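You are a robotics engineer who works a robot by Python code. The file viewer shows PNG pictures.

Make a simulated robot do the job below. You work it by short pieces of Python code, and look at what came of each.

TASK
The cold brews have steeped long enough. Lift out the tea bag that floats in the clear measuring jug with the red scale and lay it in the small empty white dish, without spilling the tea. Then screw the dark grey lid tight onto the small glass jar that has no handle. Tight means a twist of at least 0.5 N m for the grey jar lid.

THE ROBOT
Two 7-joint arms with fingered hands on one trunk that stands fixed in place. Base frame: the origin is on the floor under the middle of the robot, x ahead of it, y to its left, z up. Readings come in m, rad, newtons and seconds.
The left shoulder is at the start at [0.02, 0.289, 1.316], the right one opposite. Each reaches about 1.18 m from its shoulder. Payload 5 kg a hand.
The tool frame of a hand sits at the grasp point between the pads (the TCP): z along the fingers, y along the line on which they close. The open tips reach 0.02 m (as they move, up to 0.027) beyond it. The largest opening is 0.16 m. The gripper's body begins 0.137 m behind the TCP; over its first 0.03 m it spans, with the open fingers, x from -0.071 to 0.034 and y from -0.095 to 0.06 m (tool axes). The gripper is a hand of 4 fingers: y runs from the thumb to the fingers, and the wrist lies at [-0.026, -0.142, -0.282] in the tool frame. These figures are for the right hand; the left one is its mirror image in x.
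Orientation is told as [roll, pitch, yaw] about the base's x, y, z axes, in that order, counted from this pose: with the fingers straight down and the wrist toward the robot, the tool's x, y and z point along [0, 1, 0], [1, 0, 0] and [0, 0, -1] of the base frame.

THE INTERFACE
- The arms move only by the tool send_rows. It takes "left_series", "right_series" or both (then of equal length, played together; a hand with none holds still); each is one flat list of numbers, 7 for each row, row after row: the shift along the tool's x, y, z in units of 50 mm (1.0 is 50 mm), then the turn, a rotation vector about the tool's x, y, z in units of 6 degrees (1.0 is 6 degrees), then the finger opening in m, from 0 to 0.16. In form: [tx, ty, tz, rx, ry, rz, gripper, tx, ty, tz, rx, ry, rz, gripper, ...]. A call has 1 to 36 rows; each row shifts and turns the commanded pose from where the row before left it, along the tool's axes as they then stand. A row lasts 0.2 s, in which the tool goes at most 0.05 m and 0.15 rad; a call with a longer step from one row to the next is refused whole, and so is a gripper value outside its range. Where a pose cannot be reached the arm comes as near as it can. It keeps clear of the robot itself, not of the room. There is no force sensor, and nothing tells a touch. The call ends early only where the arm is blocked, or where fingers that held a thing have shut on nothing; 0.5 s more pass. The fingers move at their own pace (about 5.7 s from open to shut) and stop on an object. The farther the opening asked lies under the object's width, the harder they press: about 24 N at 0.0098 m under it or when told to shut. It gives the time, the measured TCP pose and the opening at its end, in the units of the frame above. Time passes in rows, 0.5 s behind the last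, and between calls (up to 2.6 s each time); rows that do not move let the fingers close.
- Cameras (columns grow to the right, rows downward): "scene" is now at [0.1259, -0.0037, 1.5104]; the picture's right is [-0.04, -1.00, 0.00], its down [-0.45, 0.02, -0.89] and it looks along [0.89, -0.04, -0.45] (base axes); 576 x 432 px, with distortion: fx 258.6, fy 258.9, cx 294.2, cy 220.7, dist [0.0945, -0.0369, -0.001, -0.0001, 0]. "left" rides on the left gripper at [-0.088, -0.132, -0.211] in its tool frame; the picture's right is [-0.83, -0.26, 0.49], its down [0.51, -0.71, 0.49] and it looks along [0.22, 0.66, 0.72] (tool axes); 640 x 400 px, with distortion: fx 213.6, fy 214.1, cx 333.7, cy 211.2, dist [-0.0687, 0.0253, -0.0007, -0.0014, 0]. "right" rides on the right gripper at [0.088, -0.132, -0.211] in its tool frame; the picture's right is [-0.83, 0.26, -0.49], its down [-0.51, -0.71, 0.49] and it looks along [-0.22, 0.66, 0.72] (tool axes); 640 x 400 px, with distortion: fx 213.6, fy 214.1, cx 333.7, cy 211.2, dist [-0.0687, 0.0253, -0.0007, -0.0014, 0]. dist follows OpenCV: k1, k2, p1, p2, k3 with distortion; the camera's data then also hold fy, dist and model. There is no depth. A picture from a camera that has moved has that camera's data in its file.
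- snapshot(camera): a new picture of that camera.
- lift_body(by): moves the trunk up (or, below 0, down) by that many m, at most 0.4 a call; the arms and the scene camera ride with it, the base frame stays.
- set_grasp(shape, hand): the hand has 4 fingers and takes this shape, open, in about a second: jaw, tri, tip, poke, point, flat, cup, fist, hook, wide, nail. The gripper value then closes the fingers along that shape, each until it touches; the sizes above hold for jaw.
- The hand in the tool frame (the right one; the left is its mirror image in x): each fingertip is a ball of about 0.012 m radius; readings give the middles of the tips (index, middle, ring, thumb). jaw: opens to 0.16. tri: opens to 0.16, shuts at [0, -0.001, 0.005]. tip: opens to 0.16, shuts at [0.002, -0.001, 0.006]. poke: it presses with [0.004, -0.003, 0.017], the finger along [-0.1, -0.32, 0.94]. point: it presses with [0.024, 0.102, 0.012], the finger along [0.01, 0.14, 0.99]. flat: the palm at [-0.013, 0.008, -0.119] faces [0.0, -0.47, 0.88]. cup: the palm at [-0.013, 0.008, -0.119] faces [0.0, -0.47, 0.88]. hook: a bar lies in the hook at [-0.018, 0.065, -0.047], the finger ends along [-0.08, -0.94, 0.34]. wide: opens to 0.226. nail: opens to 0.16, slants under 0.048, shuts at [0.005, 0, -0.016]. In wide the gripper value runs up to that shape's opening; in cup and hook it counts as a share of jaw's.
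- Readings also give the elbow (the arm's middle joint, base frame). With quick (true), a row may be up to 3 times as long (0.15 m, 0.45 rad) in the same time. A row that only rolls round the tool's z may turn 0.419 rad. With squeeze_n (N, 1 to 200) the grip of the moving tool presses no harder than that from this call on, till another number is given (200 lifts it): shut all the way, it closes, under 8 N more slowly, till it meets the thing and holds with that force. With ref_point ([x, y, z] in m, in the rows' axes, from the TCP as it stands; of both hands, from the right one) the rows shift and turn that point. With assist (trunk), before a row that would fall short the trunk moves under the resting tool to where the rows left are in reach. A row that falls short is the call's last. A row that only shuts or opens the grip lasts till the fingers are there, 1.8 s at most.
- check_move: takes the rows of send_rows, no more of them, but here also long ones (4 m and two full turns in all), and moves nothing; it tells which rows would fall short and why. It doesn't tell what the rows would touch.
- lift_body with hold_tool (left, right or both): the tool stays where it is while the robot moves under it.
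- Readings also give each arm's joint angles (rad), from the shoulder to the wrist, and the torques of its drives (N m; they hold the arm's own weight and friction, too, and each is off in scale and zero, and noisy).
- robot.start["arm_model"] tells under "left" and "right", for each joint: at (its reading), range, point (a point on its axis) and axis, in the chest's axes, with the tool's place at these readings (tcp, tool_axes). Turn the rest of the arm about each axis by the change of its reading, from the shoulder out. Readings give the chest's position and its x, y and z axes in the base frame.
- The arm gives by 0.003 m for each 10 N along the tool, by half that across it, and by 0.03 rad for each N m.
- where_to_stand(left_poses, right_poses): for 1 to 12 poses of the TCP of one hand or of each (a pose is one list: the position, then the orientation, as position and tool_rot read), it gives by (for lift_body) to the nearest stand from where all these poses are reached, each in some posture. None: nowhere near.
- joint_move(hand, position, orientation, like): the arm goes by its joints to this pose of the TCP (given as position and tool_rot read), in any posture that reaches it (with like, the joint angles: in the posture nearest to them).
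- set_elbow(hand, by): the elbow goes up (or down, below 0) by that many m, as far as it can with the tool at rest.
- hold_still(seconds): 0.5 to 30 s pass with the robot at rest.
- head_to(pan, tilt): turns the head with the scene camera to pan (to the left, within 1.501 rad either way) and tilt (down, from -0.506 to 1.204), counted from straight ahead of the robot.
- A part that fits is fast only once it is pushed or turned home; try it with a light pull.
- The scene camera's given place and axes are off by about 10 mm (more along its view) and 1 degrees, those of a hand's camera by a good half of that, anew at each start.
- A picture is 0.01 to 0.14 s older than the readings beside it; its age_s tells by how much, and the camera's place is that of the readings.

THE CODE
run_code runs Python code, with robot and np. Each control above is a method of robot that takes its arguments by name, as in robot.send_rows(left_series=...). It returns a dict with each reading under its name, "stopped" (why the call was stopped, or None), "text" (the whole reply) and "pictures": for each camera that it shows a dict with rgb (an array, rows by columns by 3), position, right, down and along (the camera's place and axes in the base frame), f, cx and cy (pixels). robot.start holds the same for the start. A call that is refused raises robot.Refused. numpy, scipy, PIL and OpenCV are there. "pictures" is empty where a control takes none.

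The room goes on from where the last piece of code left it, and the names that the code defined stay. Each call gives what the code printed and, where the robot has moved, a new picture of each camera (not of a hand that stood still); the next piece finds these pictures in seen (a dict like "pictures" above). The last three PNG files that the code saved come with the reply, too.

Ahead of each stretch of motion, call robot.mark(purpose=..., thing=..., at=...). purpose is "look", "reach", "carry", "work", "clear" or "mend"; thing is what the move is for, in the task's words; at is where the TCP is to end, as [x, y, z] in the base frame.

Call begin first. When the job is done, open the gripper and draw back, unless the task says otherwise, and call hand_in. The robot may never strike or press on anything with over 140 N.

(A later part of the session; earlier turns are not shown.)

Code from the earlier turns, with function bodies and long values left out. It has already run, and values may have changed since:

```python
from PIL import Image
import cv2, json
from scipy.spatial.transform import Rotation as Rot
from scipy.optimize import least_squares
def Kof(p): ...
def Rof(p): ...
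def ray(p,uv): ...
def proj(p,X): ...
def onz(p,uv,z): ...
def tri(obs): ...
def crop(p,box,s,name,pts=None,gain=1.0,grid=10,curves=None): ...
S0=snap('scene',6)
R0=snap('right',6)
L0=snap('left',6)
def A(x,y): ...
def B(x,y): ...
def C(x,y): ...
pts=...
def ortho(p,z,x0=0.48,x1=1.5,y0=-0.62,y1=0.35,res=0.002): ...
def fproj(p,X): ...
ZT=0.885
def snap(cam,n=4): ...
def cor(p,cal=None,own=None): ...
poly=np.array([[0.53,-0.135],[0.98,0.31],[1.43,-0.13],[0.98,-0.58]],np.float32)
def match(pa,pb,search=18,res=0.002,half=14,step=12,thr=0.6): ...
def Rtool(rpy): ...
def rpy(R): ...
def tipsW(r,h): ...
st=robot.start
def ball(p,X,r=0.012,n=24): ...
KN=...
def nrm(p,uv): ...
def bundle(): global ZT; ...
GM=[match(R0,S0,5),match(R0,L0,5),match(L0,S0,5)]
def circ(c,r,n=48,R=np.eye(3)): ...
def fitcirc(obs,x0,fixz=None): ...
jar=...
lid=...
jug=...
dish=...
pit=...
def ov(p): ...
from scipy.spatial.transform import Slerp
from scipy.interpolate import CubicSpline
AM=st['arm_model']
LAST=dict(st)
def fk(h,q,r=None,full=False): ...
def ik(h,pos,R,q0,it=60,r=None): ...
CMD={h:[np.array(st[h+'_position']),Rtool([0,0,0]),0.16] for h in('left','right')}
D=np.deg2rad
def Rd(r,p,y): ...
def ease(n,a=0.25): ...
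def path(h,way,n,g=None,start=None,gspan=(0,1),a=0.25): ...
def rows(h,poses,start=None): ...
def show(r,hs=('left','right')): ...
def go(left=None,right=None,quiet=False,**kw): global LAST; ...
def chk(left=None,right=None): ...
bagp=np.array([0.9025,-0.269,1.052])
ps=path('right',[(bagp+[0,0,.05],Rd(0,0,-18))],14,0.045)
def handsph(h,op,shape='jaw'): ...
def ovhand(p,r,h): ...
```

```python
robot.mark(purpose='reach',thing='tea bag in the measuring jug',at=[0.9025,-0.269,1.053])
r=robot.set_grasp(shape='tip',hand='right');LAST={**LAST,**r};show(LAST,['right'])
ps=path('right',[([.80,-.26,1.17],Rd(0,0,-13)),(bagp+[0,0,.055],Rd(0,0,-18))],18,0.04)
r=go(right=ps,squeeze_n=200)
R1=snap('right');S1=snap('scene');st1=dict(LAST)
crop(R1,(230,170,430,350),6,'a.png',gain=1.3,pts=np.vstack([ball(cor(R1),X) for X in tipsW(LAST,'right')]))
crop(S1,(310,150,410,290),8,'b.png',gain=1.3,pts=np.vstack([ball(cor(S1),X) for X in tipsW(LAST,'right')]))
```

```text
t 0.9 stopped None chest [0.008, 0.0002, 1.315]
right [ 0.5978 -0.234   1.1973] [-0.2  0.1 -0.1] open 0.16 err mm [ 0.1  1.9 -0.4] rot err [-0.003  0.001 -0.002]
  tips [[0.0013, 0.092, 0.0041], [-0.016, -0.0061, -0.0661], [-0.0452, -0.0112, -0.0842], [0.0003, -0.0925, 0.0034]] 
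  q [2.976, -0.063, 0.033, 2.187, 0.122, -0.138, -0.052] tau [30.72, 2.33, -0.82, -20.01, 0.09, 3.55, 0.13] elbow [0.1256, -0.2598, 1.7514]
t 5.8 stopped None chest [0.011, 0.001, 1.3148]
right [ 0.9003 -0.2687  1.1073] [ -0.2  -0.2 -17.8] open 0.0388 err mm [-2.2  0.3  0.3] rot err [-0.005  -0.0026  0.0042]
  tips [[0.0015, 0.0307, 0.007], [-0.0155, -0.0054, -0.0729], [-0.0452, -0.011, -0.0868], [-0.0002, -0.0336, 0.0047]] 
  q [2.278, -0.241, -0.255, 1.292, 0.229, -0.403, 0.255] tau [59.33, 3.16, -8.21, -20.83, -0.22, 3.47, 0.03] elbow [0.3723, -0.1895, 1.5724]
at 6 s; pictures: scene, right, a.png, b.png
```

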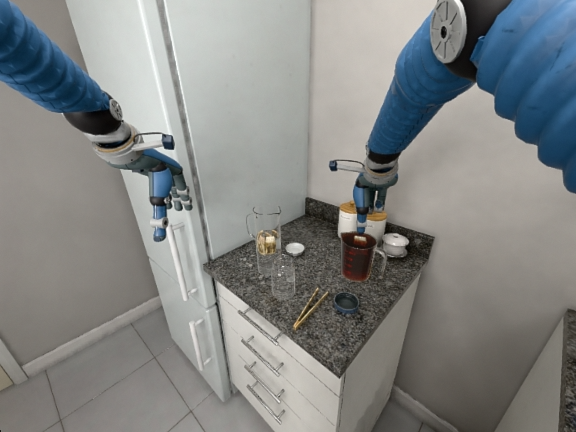

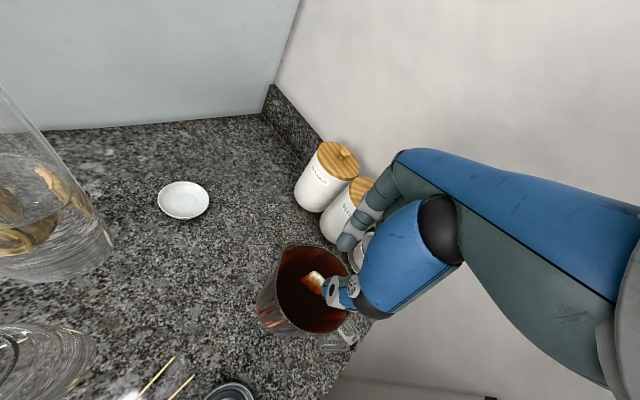

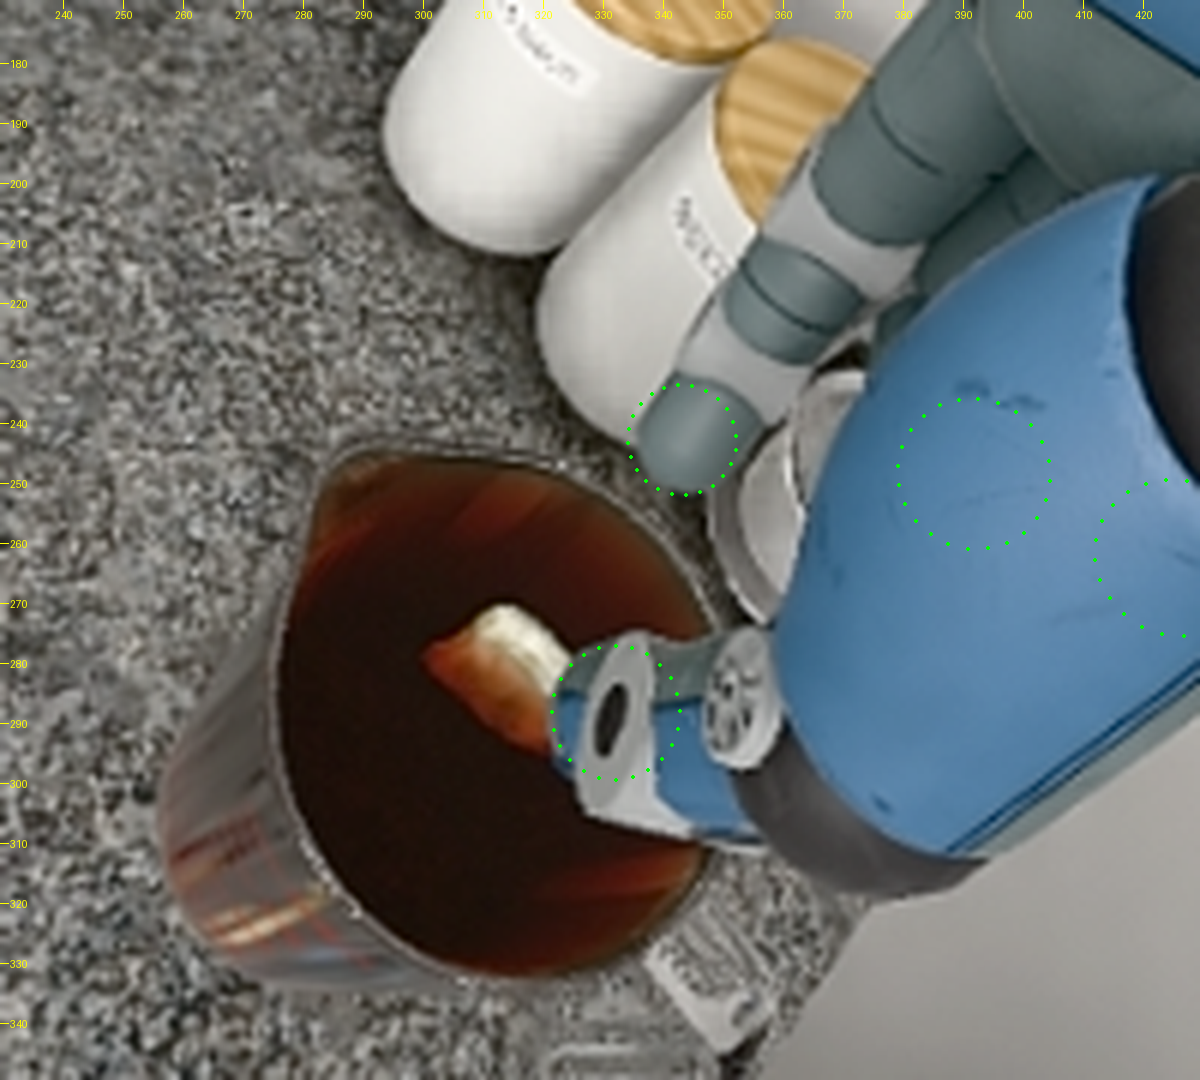

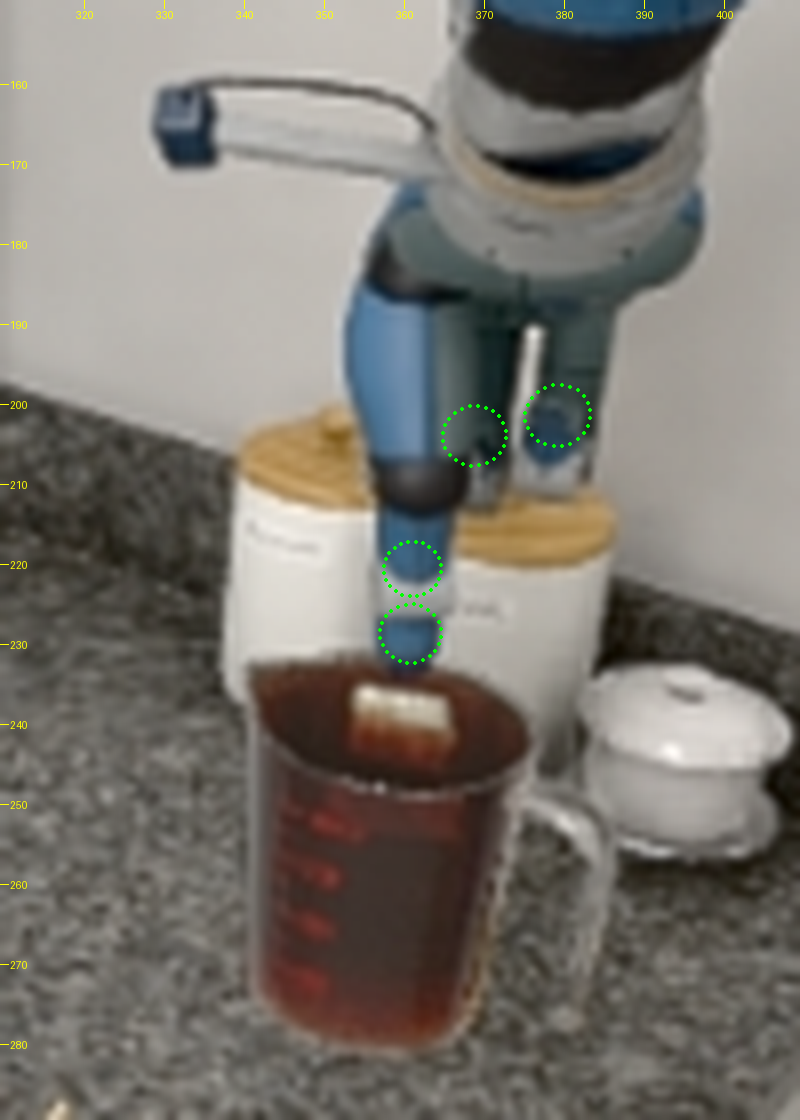

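```python
GM+=[match(R1,R0,6),match(R1,L0,6),match(R1,S0,6),match(R1,S1,6)]
T1=tipsW(LAST,'right');KN+=[(R1,(343.9,243),T1[0],.7)]
bundle()
crop(R1,(290,255,345,305),20,'a.png',gain=1.2,grid=5)
crop(S1,(345,225,380,252),30,'b.png',gain=1.1,grid=5)
crop(R1,(140,165,230,235),12,'c.png',gain=0.8,grid=5)
print(tri([(cor(S1),(354,235.7)),(cor(R0),(346.8,182.5)),(cor(R1),(314.5,270.7))]))
```

```text
plane 271 [0.0003 0.0002]
plane 139 [0.0002 0.0002]
plane 146 [0.0004 0.0002]
plane 198 [0.0002 0.0001]
plane 130 [0.0002 0.0002]
plane 157 [0.0003 0.0002]
plane 156 [0.0003 0.0002]
right [0.6 1.1]; right [0.6 0.2]; right [-0.5 -3.7]; left [-0.7  0.4]; left [0.1 0.2]; left [-0.9 -3.3]; scene [0.5 0.4]; scene [0.1 0.1]; scene [-0.  -0.9]; scene [-1.1  0.4]; scene [-1.1  0.3]; scene [-0.1  0.5]; right [ 0.4 -0.2]; 
{'scene': array([ 0.0044, -0.0017, -0.0008, -0.0013,  0.0016,  0.0062]), 'right': array([-0.007 , -0.0047, -0.001 ,  0.0111,  0.0018, -0.0019]), 'left': array([-0.0006,  0.0009, -0.0054,  0.0032,  0.0041, -0.0007])} 0.9110691379260166 [0.0014 0.0009 0.0012 0.0016 0.0021 0.0016 0.0008 0.0007 0.0012 0.0018
 0.002  0.0017 0.001  0.0009 0.0014 0.0022 0.0024 0.0022 0.0012]
(array([ 0.9001, -0.2506,  1.06  ]), [0.0018, 0.0007, 0.0022])
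at 6 s; pictures: a.png, b.png, c.png
```

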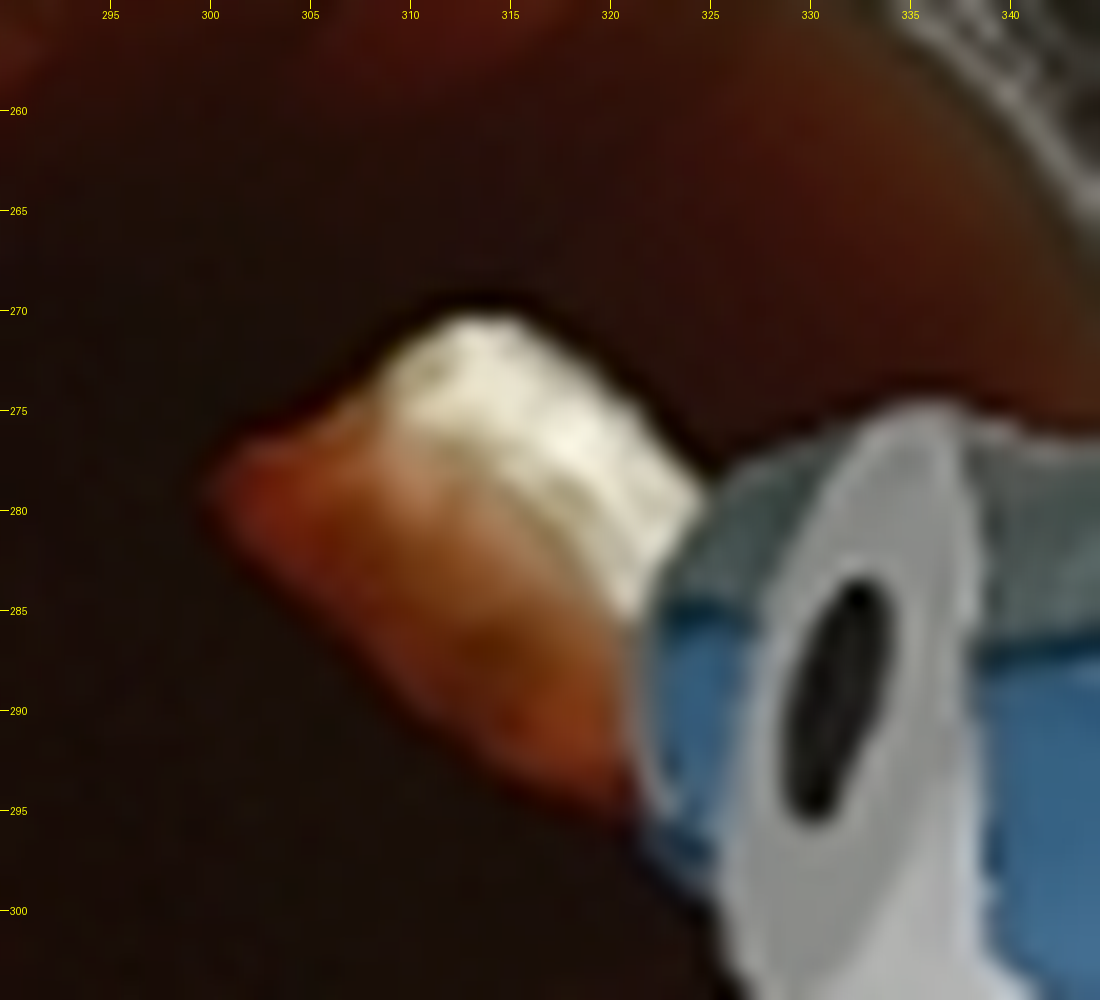

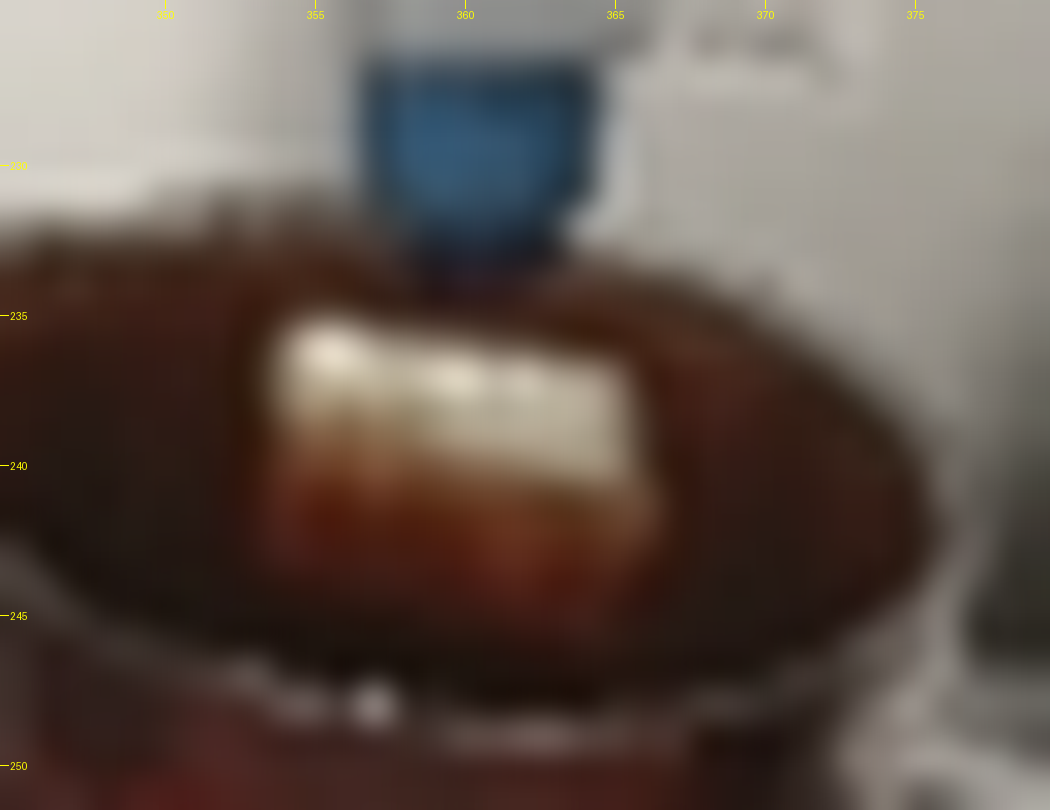

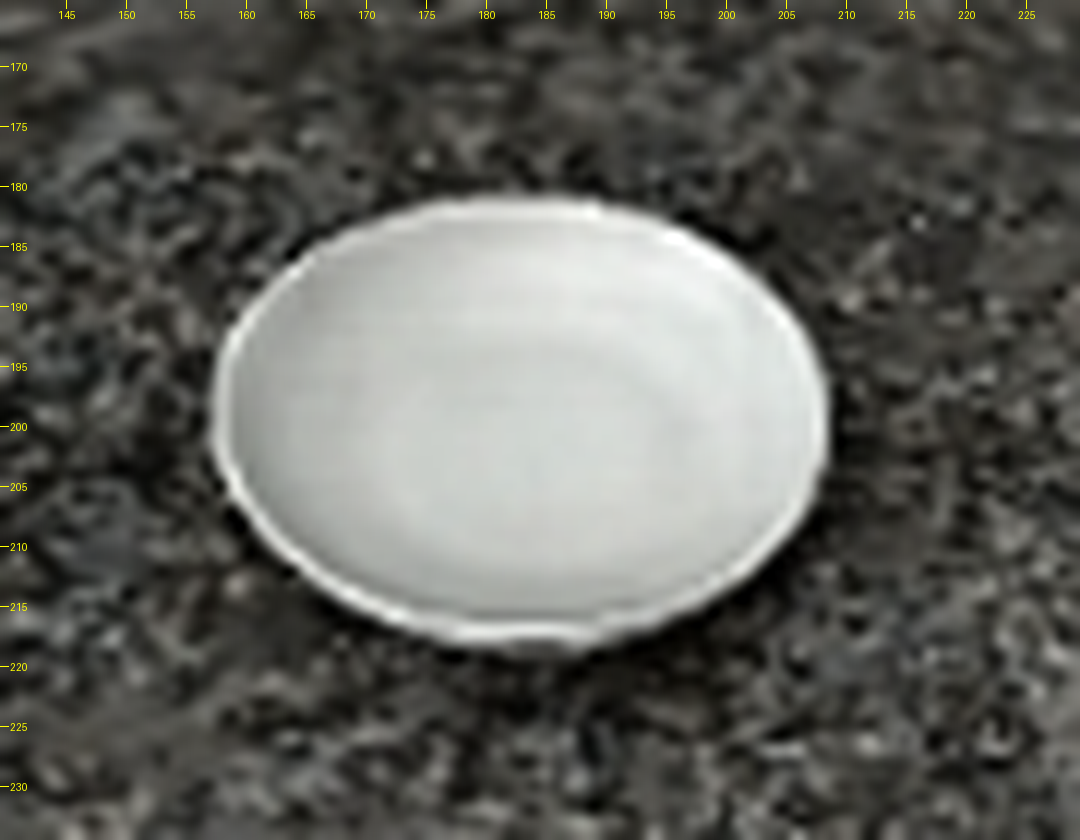

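```python
X,e=tri([(cor(S1),(354.3,235.6)),(cor(R1),(314.3,270.8))]);print(X,e)
print(onz(cor(S1),(365,237),X[2]),onz(cor(R1),(324,279.5),X[2]))
print('waterline',tri([(cor(S1),(353.8,239)),(cor(R1),(308.5,274.5))]))
def A1(x,y): return (230+x/6-.5,170+y/6-.5)
jug=fitcirc([(S0,[(346,244),(352,247),(361,248.7),(370,247.2),(376,242),(372,236),(363,232.3),(354,231.2)]),(R1,[A1(275,690),A1(290,820),A1(350,920),A1(450,978),A1(570,975),A1(660,930),A1(718,625),A1(650,515),A1(570,462)])],[.9,-.25,1.05,.06]);print('jug',jug)
dishobs=[(S0,[(285,248),(288,244),(295,242.3),(301,244),(304,248),(301,252),(294.5,253.3),(288,251.8)]),(R0,[(273,146),(275,141),(281,139.2),(290,142),(296.2,151),(294,156),(288,157.7),(279,154.5)]),(R1,[(157.3,199),(161,189.3),(170,183),(183,181),(196,183.5),(205,190),(208.7,200),(205,209.7),(196,216),(183,218),(170,215.5),(161,208.5)])]
dish=fitcirc(dishobs,[1.04,-.05,.92,.04]);print('dish',dish)
```

```text
[ 0.9001 -0.2515  1.0596] [0.0013, 0.0013]
[ 0.8881 -0.2838  1.0596] [ 0.8905 -0.2679  1.0596]
waterline (array([ 0.8984, -0.2497,  1.0466]), [0.0004, 0.0004])
jug (array([ 0.8834, -0.2603,  1.0543,  0.058 ]), np.float64(0.002389928891419958))
dish (array([ 1.0374, -0.0489,  0.9287,  0.0402]), np.float64(0.0027390291131562244))
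at 6 s; pictures: none, as the robot has not moved
```

```python
g=np.array([0.8965,-0.2685,1.0592])
robot.mark(purpose='reach',thing='tea bag in the measuring jug',at=list(g))
r=go(right=path('right',[(g,Rd(0,0,-22))],6,0.028))
R2=snap('right');S2=snap('scene')
crop(R2,(290,220,380,310),11,'a.png',gain=1.3,pts=np.vstack([ball(cor(R2),X) for X in tipsW(LAST,'right')]))
crop(S2,(335,205,385,260),16,'b.png',gain=1.3)
print(tipsW(LAST,'right'))
```

```text
t 7.6 stopped None chest [0.0109, 0.0012, 1.3148]
right [ 0.8934 -0.2689  1.0605] [ -0.1  -0.3 -22.1] open 0.0289 err mm [-3.1 -0.4  1.3] rot err [-0.0028 -0.0043 -0.002 ]
  tips [[0.0019, 0.025, 0.0064], [-0.0155, -0.0054, -0.0729], [-0.0452, -0.011, -0.0868], [0.0, -0.0269, 0.0042]] 
  q [2.22, -0.295, -0.298, 1.325, 0.255, -0.347, 0.346] tau [58.03, 2.49, -10.23, -20.31, -0.28, 3.36, 0.19] elbow [0.3818, -0.1715, 1.5504]
[[ 0.9173 -0.2766  1.0542]
 [ 0.8823 -0.281   1.1334]
 [ 0.8658 -0.3064  1.1473]
 [ 0.8685 -0.2588  1.0562]]
at 8 s; pictures: scene, right, a.png, b.png
```

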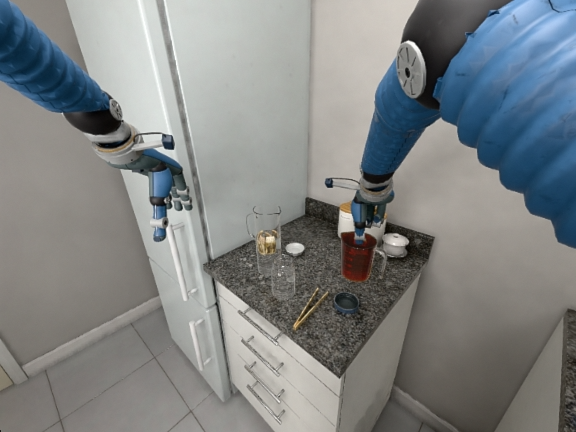

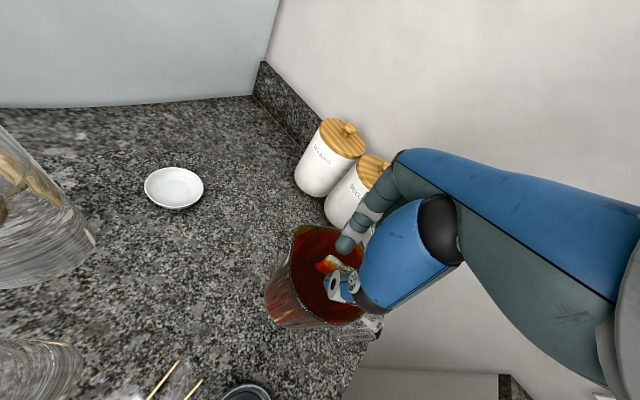

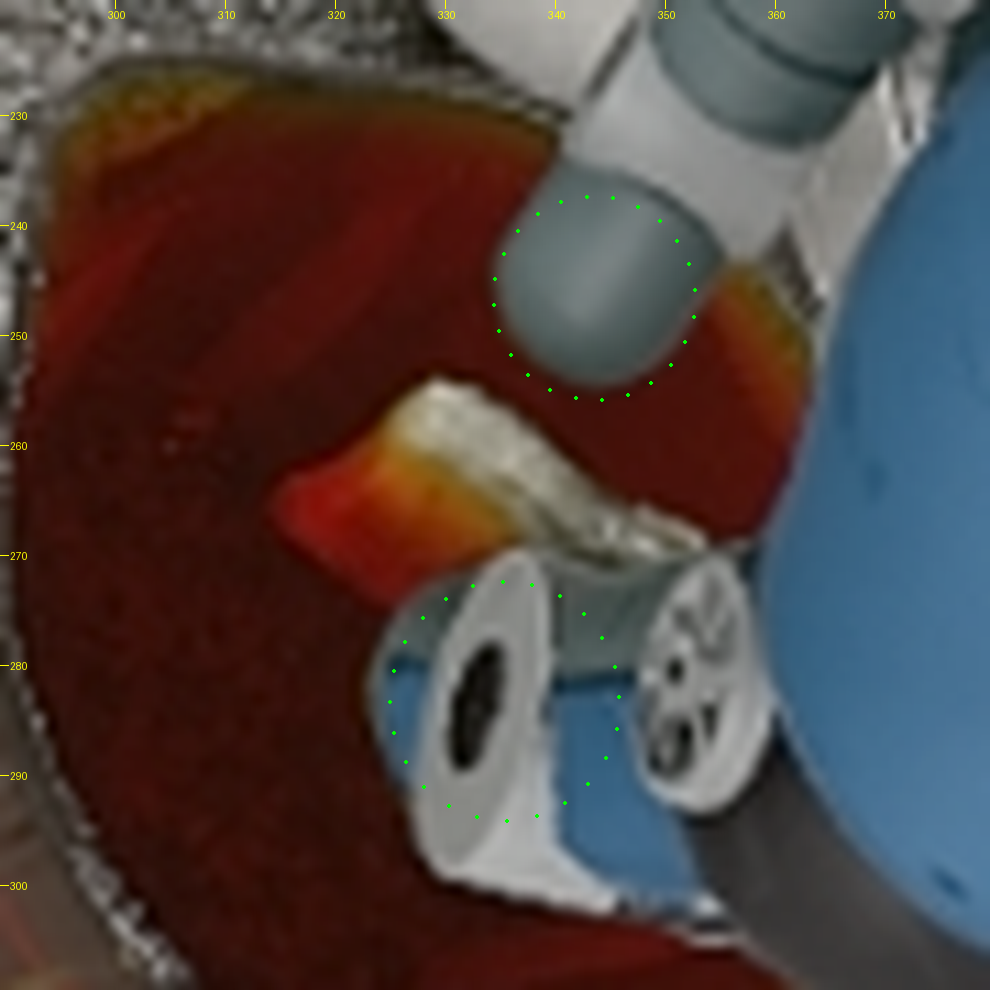

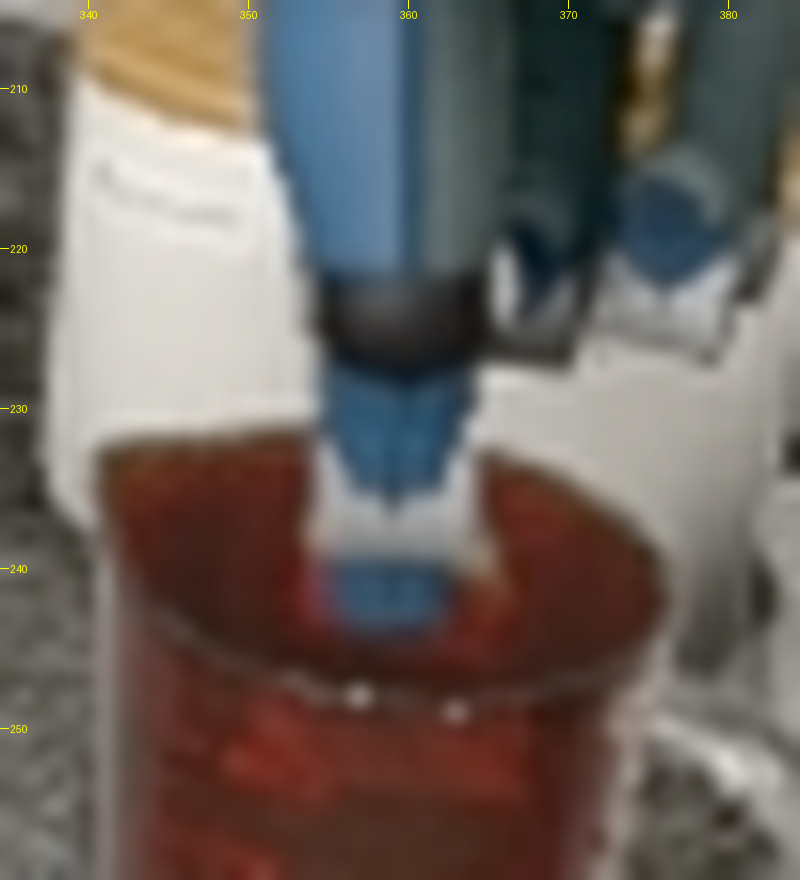

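```python
print(tri([(cor(S1),(354.3,235.6)),(cor(R2),(330.3,254.7))]),tri([(cor(S1),(365,237)),(cor(R2),(353,268.5))]))
def hold(h,n,g=None): return [(CMD[h][0],CMD[h][1],CMD[h][2] if g is None else g)]*n
r=go(right=hold('right',2,0.0),squeeze_n=6)
R3=snap('right');crop(R3,(290,220,380,310),11,'a.png',gain=1.3)
```

```text
(array([ 0.9009, -0.2515,  1.0593]), [0.0012, 0.0012]) (array([ 0.8866, -0.2831,  1.0604]), [0.0001, 0.0001])
t 10.5 stopped None chest [0.0111, 0.0011, 1.3148]
right [ 0.8946 -0.2684  1.0609] [ -0.1  -0.3 -22.1] open 0.0003 err mm [-1.9  0.1  1.7] rot err [-0.0037 -0.0039 -0.002 ]
  tips [[0.0035, 0.0117, 0.008], [-0.0153, -0.0062, -0.089], [-0.0451, -0.0107, -0.1], [-0.0015, -0.0116, 0.0063]] 
  q [2.218, -0.295, -0.298, 1.321, 0.255, -0.351, 0.346] tau [58.77, 2.51, -9.62, -19.95, -0.21, 3.38, 0.08] elbow [0.3815, -0.1689, 1.5511]
at 10 s; pictures: scene, right, a.png
```

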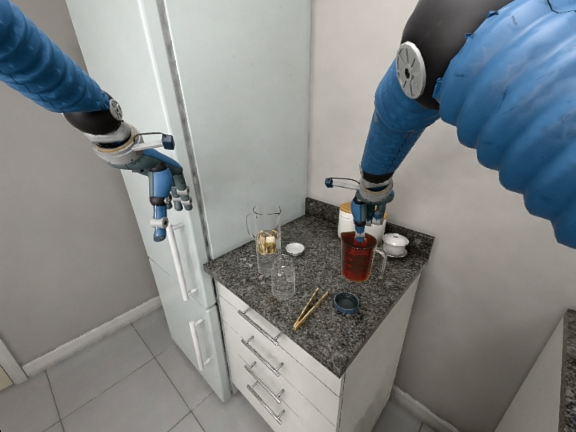

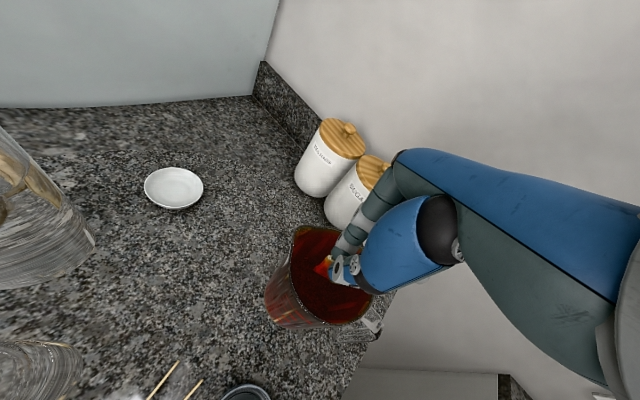

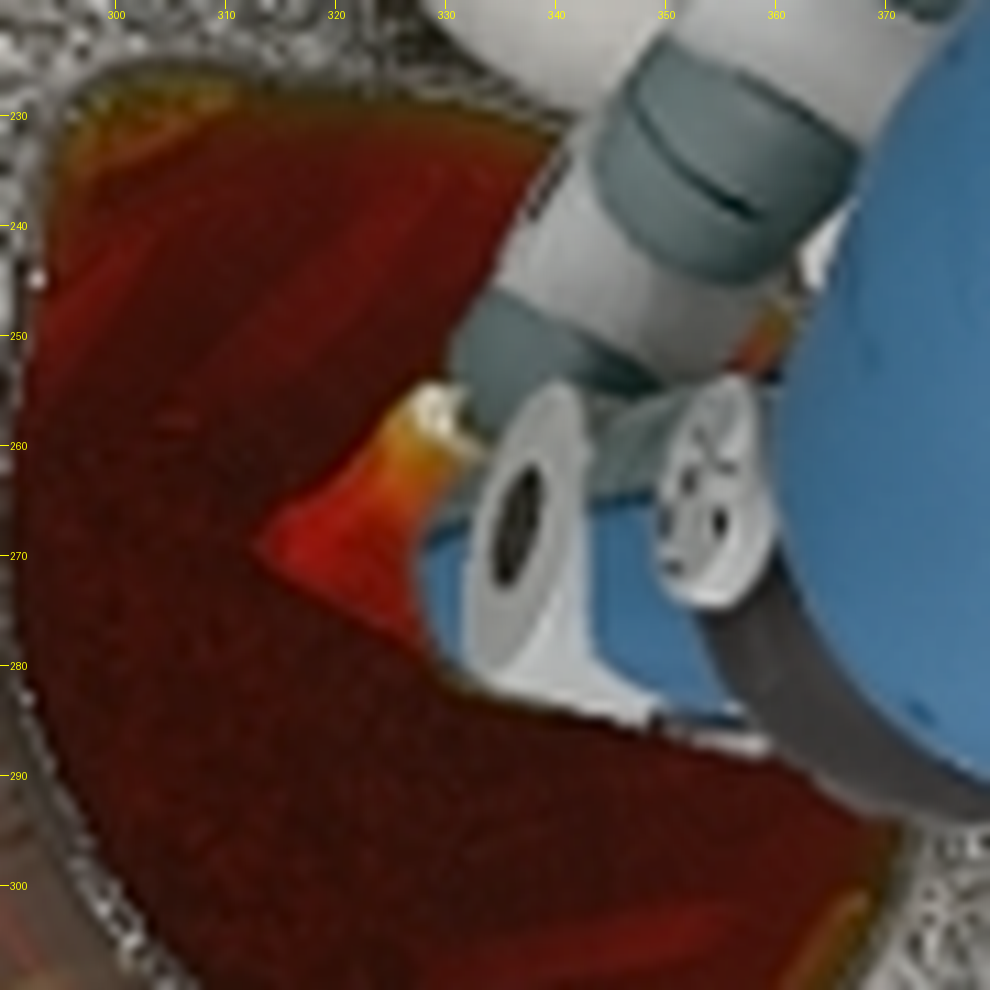

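```python
S3=snap('scene',8);L3=snap('left')
a=crop(S2,(342,222,378,255),18,'b.png',gain=1.4,grid=5);b=crop(S3,(342,222,378,255),18,'b.png',gain=1.4,grid=5)
Image.fromarray(np.hstack([np.array(a),np.array(b)])).save('b.png')
a=crop(R2,(305,240,350,290),15,'a.png',gain=1.4,grid=5);b=crop(R3,(305,240,350,290),15,'a.png',gain=1.4,grid=5)
Image.fromarray(np.hstack([np.array(a),np.array(b)])).save('a.png')
print(r['text'])
for dz in (0,-.004,-.008,-.012): print(dz,fproj(cor(R3),np.array([0.9009,-0.2515,1.0593+dz])))
```

```text
time: 10.5
left_position: [0.8038, 0.3022, 1.1904]
left_tool_rot: [-0.004, 0.003, 0.002]
left_opening: 0.1595
left_shape: jaw
left_fingertips: [[-0.0111, 0.0917, 0.0047], [0.0192, 0.092, 0.0056], [0.0481, 0.093, 0.0001], [-0.0005, -0.0928, 0.0039]]
left_joint angles: [2.588, 0.056, -0.028, 1.599, 0.019, -0.337, -0.079]
left_joint torques: [34.23, -3.24, -1.14, -27.66, 0.87, 2.77, -0.1]
left_elbow: [0.2839, 0.3135, 1.6803]
right_position: [0.8946, -0.2684, 1.0609]
right_tool_rot: [-0.002, -0.005, -0.386]
right_opening: 0.0003
right_shape: tip
right_fingertips: [[0.0035, 0.0117, 0.008], [-0.0153, -0.0062, -0.089], [-0.0451, -0.0107, -0.1], [-0.0015, -0.0116, 0.0063]]
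right_joint angles: [2.218, -0.295, -0.298, 1.321, 0.255, -0.351, 0.346]
right_joint torques: [58.77, 2.51, -9.62, -19.95, -0.21, 3.38, 0.08]
right_elbow: [0.3815, -0.1689, 1.5511]
right joints allow a turn about the tool's z of: [1.047, -1.571]
trunk travel left (down, up): [-0.318, 0.372]
chest position: [0.0111, 0.0011, 1.3148]
chest axes: [[1.0, 0.0, -0.009], [0.0, 1.0, -0.0008], [0.009, 0.0008, 1.0]]
head pan, tilt: [-0.042, 0.457]
0 [[329.1258 255.2761]]
-0.004 [[327.5604 256.4278]]
-0.008 [[326.0298 257.5534]]
-0.012 [[324.5328 258.6538]]
at 10 s; pictures: b.png, a.png
```

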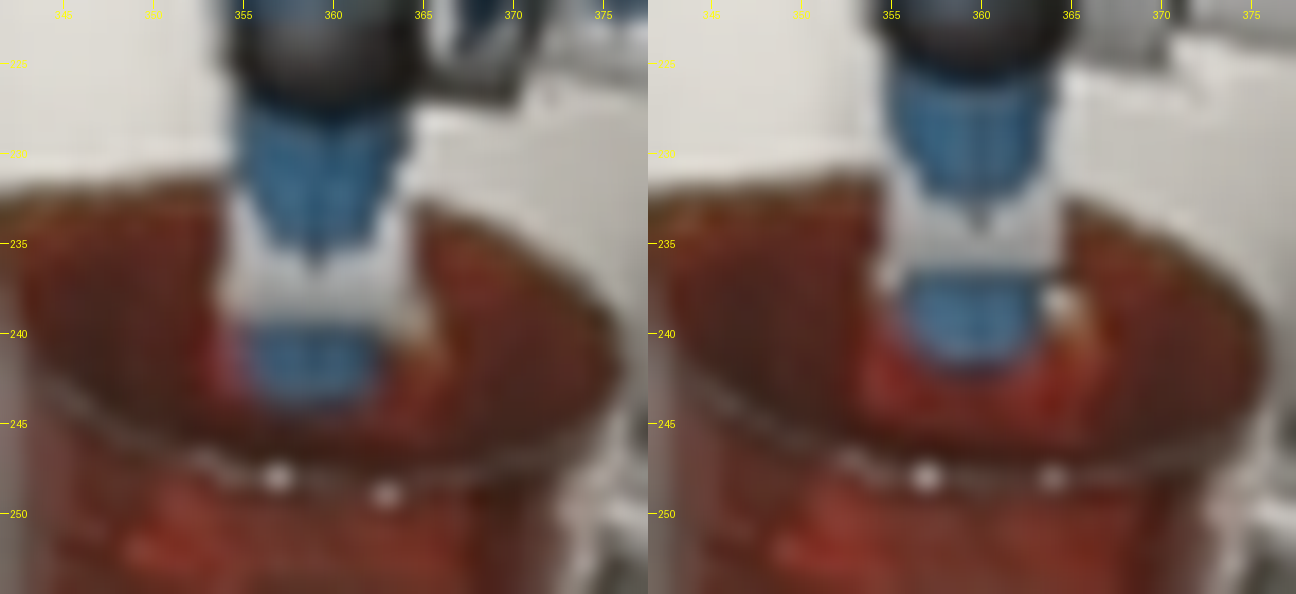

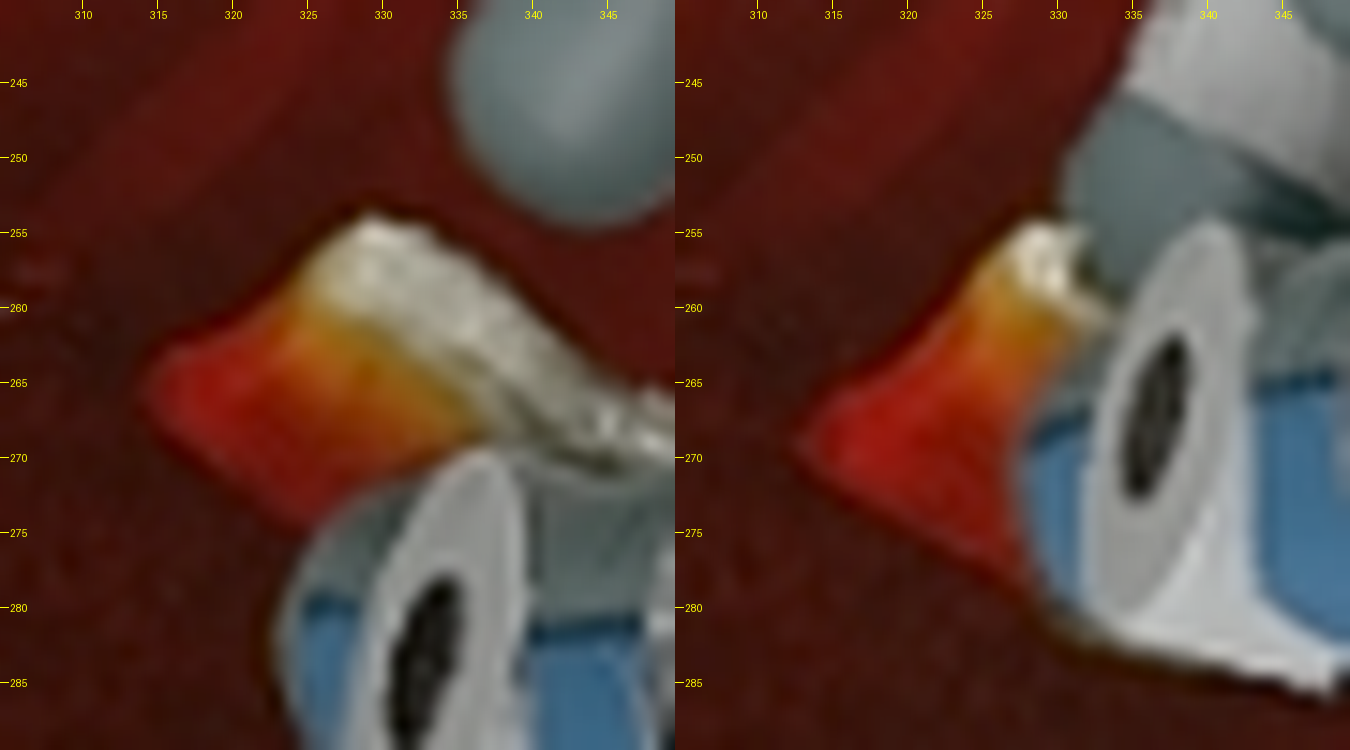

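```python
g2=g+[0,0,.075]
robot.mark(purpose='carry',thing='tea bag',at=list(g2))
r=go(right=path('right',[(g2,Rd(0,0,-22))],10,0.0))
R4=snap('right');S4=snap('scene');L4=snap('left')
crop(R4,(270,220,380,330),9,'a.png',gain=1.3)
crop(S4,(335,190,385,260),14,'b.png',gain=1.3,grid=5)
crop(L4,(540,0,640,110),9,'c.png',gain=1.3)
```

```text
t 12.9 stopped None chest [0.0109, 0.0011, 1.3148]
right [ 0.8953 -0.2679  1.1341] [ -0.1  -0.3 -22.1] open 0.0003 err mm [-1.2  0.6 -0.1] rot err [-0.0037 -0.0039 -0.002 ]
  tips [[0.0035, 0.0117, 0.008], [-0.015, -0.0035, -0.0935], [-0.0462, -0.0066, -0.1039], [-0.0015, -0.0116, 0.0063]] 
  q [2.306, -0.288, -0.3, 1.286, 0.243, -0.468, 0.333] tau [57.22, 3.93, -9.75, -20.76, -0.48, 3.29, 0.07] elbow [0.3642, -0.1713, 1.5825]
at 15 s; pictures: scene, right, a.png, b.png, c.png
```

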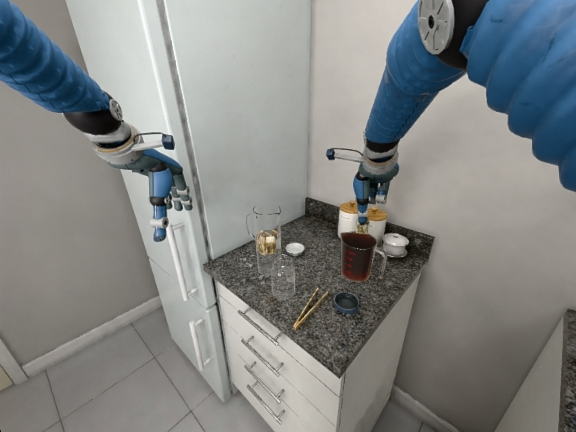

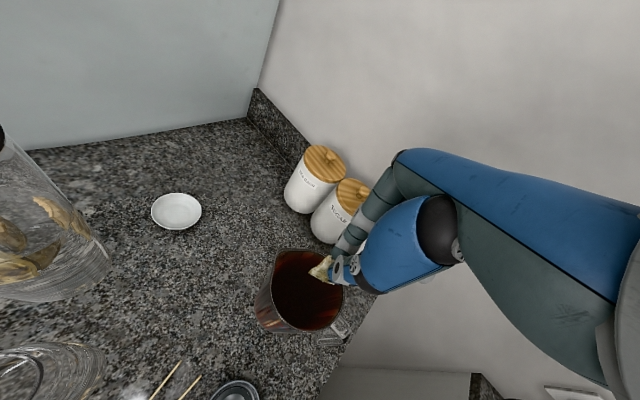

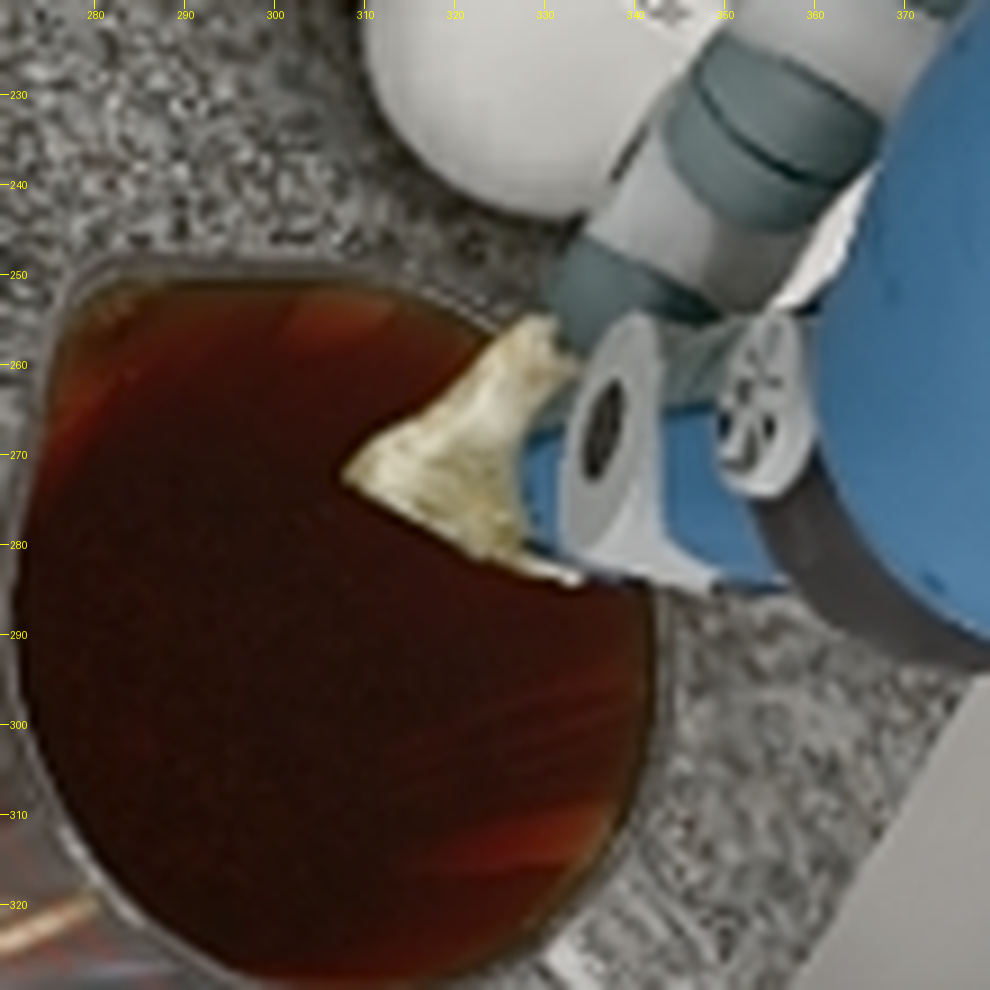

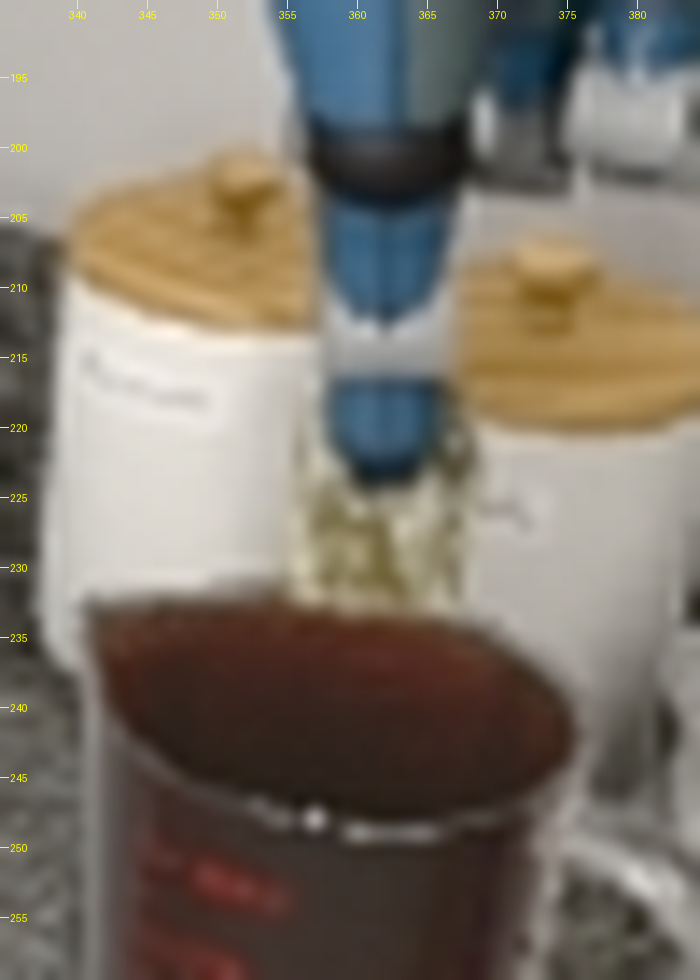

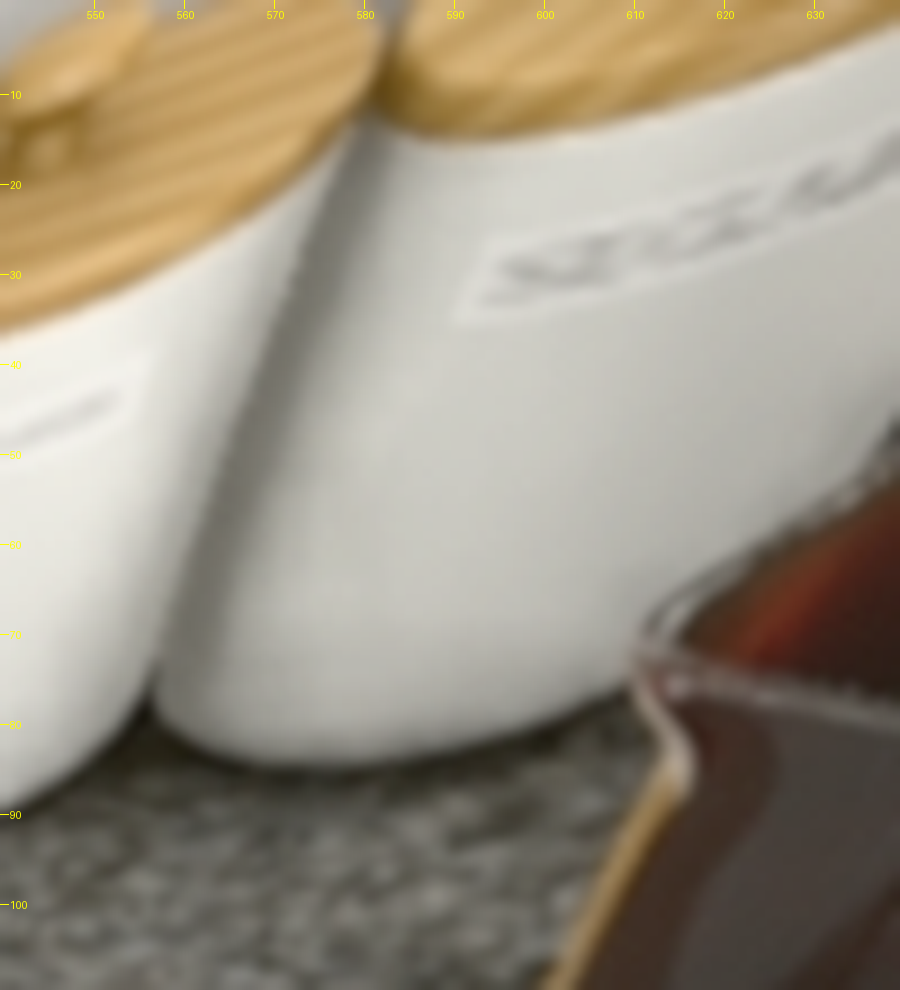

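```python
def totool(X,h,r=None):
    r=r or LAST;return (np.array(X)-r[h+'_position'])@Rtool(r[h+'_tool_rot'])
for a,b in(((354.8,232),(307.5,272)),((367.5,233.5),(334,284)),((356,217.5),(329.5,255))):
    X,e=tri([(cor(S4),a),(cor(R4),b)]);print(X,e,totool(X,'right'))
jarobs=[(R0,[(219.5,153),(222,148.5),(229,145),(238,146.5),(245,151.5),(250,159),(247,165),(239,167),(230.5,165.5),(223,160.5)]),
 (L0,[(523.5,199),(526,191),(535.5,185.5),(548,182.8),(565,184.7),(576,191),(581.7,203),(577,212.5),(565,217.2),(553,218),(535,213.3),(527,207.5)])]
jar=fitcirc(jarobs,[.79,0,1.04,.03]);print(jar)
pitobs=[(S0,[(252.7,209),(255,212.3),(262,214),(259,204.8),(271,204),(278,206),(280,210)]),(R0,[(239,58.7),(234.7,64),(238,71.5),(248,79.5),(265,66),(270,70.5),(277,77)]),(L0,[C(272,500),C(300,440),C(375,402),C(300,545),C(370,556)])]
pit=fitcirc(pitobs,[.93,0.03,1.15,.05]);print(pit)
for k in('pitchspout','spout','knob'):print(k,tri([(cor(p),uv) for p,uv in pts[k]]))
OBS={'jar':(0.792,0,.04,.91,1.042),'pitcher':(.923,.051,.047,.91,1.16),'pspout':(.902,.017,.016,1.12,1.162),'phandle':(.96,.105,.02,1.02,1.15),'jug':(.884,-.26,.06,.91,1.055),'jspout':(.92,-.22,.016,1.03,1.057),'jhandle':(.83,-.325,.02,.93,1.05),'can1':(1.147,-.298,.052,.91,1.09),'can2':(1.08,-.37,.052,.91,1.09)}
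def clear(h,poses,skip=(),q0=None,obs=None,sph=None):
    best={};q=np.array(LAST[h+'_joint angles'] if q0 is None else q0)
    for i,(p,R,g) in enumerate(poses):
        C_,rr=(sph or handsph)(h,g);W=p+C_@R.T
        q,e=ik(h,p,R,q);el=fk(h,q,None,True)[2][3]
        W=np.vstack([W]+[W[0]+(el-W[0])*t for t in(.2,.4,.6,.8,1)]);rr=np.r_[rr,.055,.06,.07,.075,.08]
        for k,(x,y,r0,z0,z1) in (obs or OBS).items():
            if k in skip:continue
            a=np.hypot(W[:,0]-x,W[:,1]-y)-r0;b=np.maximum(W[:,2]-z1,z0-W[:,2])
            d=np.where((a>0)&(b>0),np.hypot(a,b),np.maximum(a,b))-rr
            if k not in best or d.min()<best[k][0]:best[k]=(round(float(d.min()),3),i,int(d.argmin()))
        ins=np.array([cv2.pointPolygonTest(poly,(float(w[0]),float(w[1])),True) for w in W]);a=-ins;b=W[:,2]-ZT
        d=np.where((a>0)&(b>0),np.hypot(a,b),np.maximum(a,b))-rr
        if 'top' not in best or d.min()<best['top'][0]:best['top']=(round(float(d.min()),3),i,int(d.argmin()))
        if e>2e-3: best['IK']=(-1,i,round(e,3))
    print({k:v for k,v in best.items() if v[0]<.06},q.round(2));return q
for roll,tilt,yaw in((0,30,20),(0,35,20),(0,35,15),(0,40,15),(0,45,15),(10,40,15),(10,40,10),(15,40,10)):
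    R=Rot.from_euler('z',D(yaw)).as_matrix()@Rd(0,-tilt,0);R=R@Rot.from_rotvec(D(roll)*np.array([0,.6,.8])).as_matrix()
    tgt=np.array([1.0374,-.0489,.917])+0.02*np.array([np.cos(D(yaw)),np.sin(D(yaw)),0])-R@np.array([0,0,.056])
    print(roll,tilt,yaw,tgt,end=' ');clear('right',[(tgt,R,0.03)])
```

```text
[ 0.8994 -0.2501  1.0737] [0.0001, 0.0001] [ 0.0182 -0.0033  0.0603]
[ 0.8847 -0.2898  1.0753] [0.0006, 0.0006] [-0.0242 -0.0018  0.0588]
[ 0.9046 -0.2527  1.128 ] [0.0028, 0.0028] [0.0176 0.0029 0.0061]
(array([ 0.7921, -0.    ,  1.0419,  0.0305]), np.float64(0.002681191967825399))
(array([0.9227, 0.0505, 1.1592, 0.0445]), np.float64(0.003138066105347982))
pitchspout (array([0.8922, 0.0055, 1.1591]), [0.0033, 0.001, 0.0024])
spout (array([ 0.9305, -0.2096,  1.0526]), [0.0012, 0.0022, 0.001])
knob (array([ 1.1457, -0.2987,  1.0822]), [0.0004, 0.0012, 0.0013])
0 30 20 [ 1.0299 -0.0516  0.9655] {'jar': (0.016, 0, 4), 'pitcher': (0.053, 0, 6), 'jug': (0.027, 0, 2), 'jspout': (0.037, 0, 2), 'top': (0.025, 0, 24)} [ 1.77 -0.    0.35  0.94 -0.39  0.28 -0.05]
0 35 20 [ 1.026  -0.053   0.9629] {'jar': (-0.003, 0, 4), 'pitcher': (0.055, 0, 7), 'jug': (0.015, 0, 2), 'jspout': (0.032, 0, 2), 'top': (0.021, 0, 24)} [ 1.78 -0.04  0.25  1.01 -0.39  0.45  0.04]
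0 35 15 [ 1.0257 -0.052   0.9629] {'jar': (-0.006, 0, 4), 'pitcher': (0.046, 0, 6), 'jug': (0.031, 0, 2), 'jspout': (0.048, 0, 2), 'top': (0.021, 0, 24)} [ 1.81 -0.17  0.07  1.04 -0.15  0.49  0.08]
0 40 15 [ 1.0219 -0.053   0.9599] {'jar': (-0.028, 0, 4), 'pitcher': (0.048, 0, 7), 'jug': (0.026, 0, 2), 'jspout': (0.05, 0, 2), 'top': (0.016, 0, 24)} [ 1.79 -0.2  -0.    1.08 -0.12  0.64  0.13]
0 45 15 [ 1.0185 -0.054   0.9566] {'jar': (-0.02, 0, 4), 'pitcher': (0.047, 0, 7), 'jug': (0.027, 0, 2), 'jspout': (0.052, 0, 3), 'top': (0.012, 0, 24)} [ 1.75 -0.23 -0.06  1.09 -0.08  0.78  0.15]
10 40 15 [ 1.0233 -0.0587  0.9594] {'jar': (-0.015, 0, 4), 'jug': (0.011, 0, 2), 'jspout': (0.036, 0, 3), 'top': (0.016, 0, 24)} [ 1.77 -0.11  0.13  1.07 -0.18  0.63  0.18]
10 40 10 [ 1.0225 -0.0574  0.9594] {'jar': (-0.015, 0, 4), 'pitcher': (0.057, 0, 6), 'jug': (0.029, 0, 2), 'jspout': (0.05, 0, 3), 'top': (0.016, 0, 24)} [ 1.79 -0.24 -0.04  1.09  0.05  0.65  0.23]
15 40 10 [ 1.0229 -0.0603  0.9588] {'jar': (-0.009, 0, 4), 'jug': (0.022, 0, 2), 'jspout': (0.043, 0, 10), 'top': (0.016, 0, 24)} [ 1.78 -0.19  0.03  1.09  0.03  0.66  0.26]
at 15 s; pictures: none, as the robot has not moved
```

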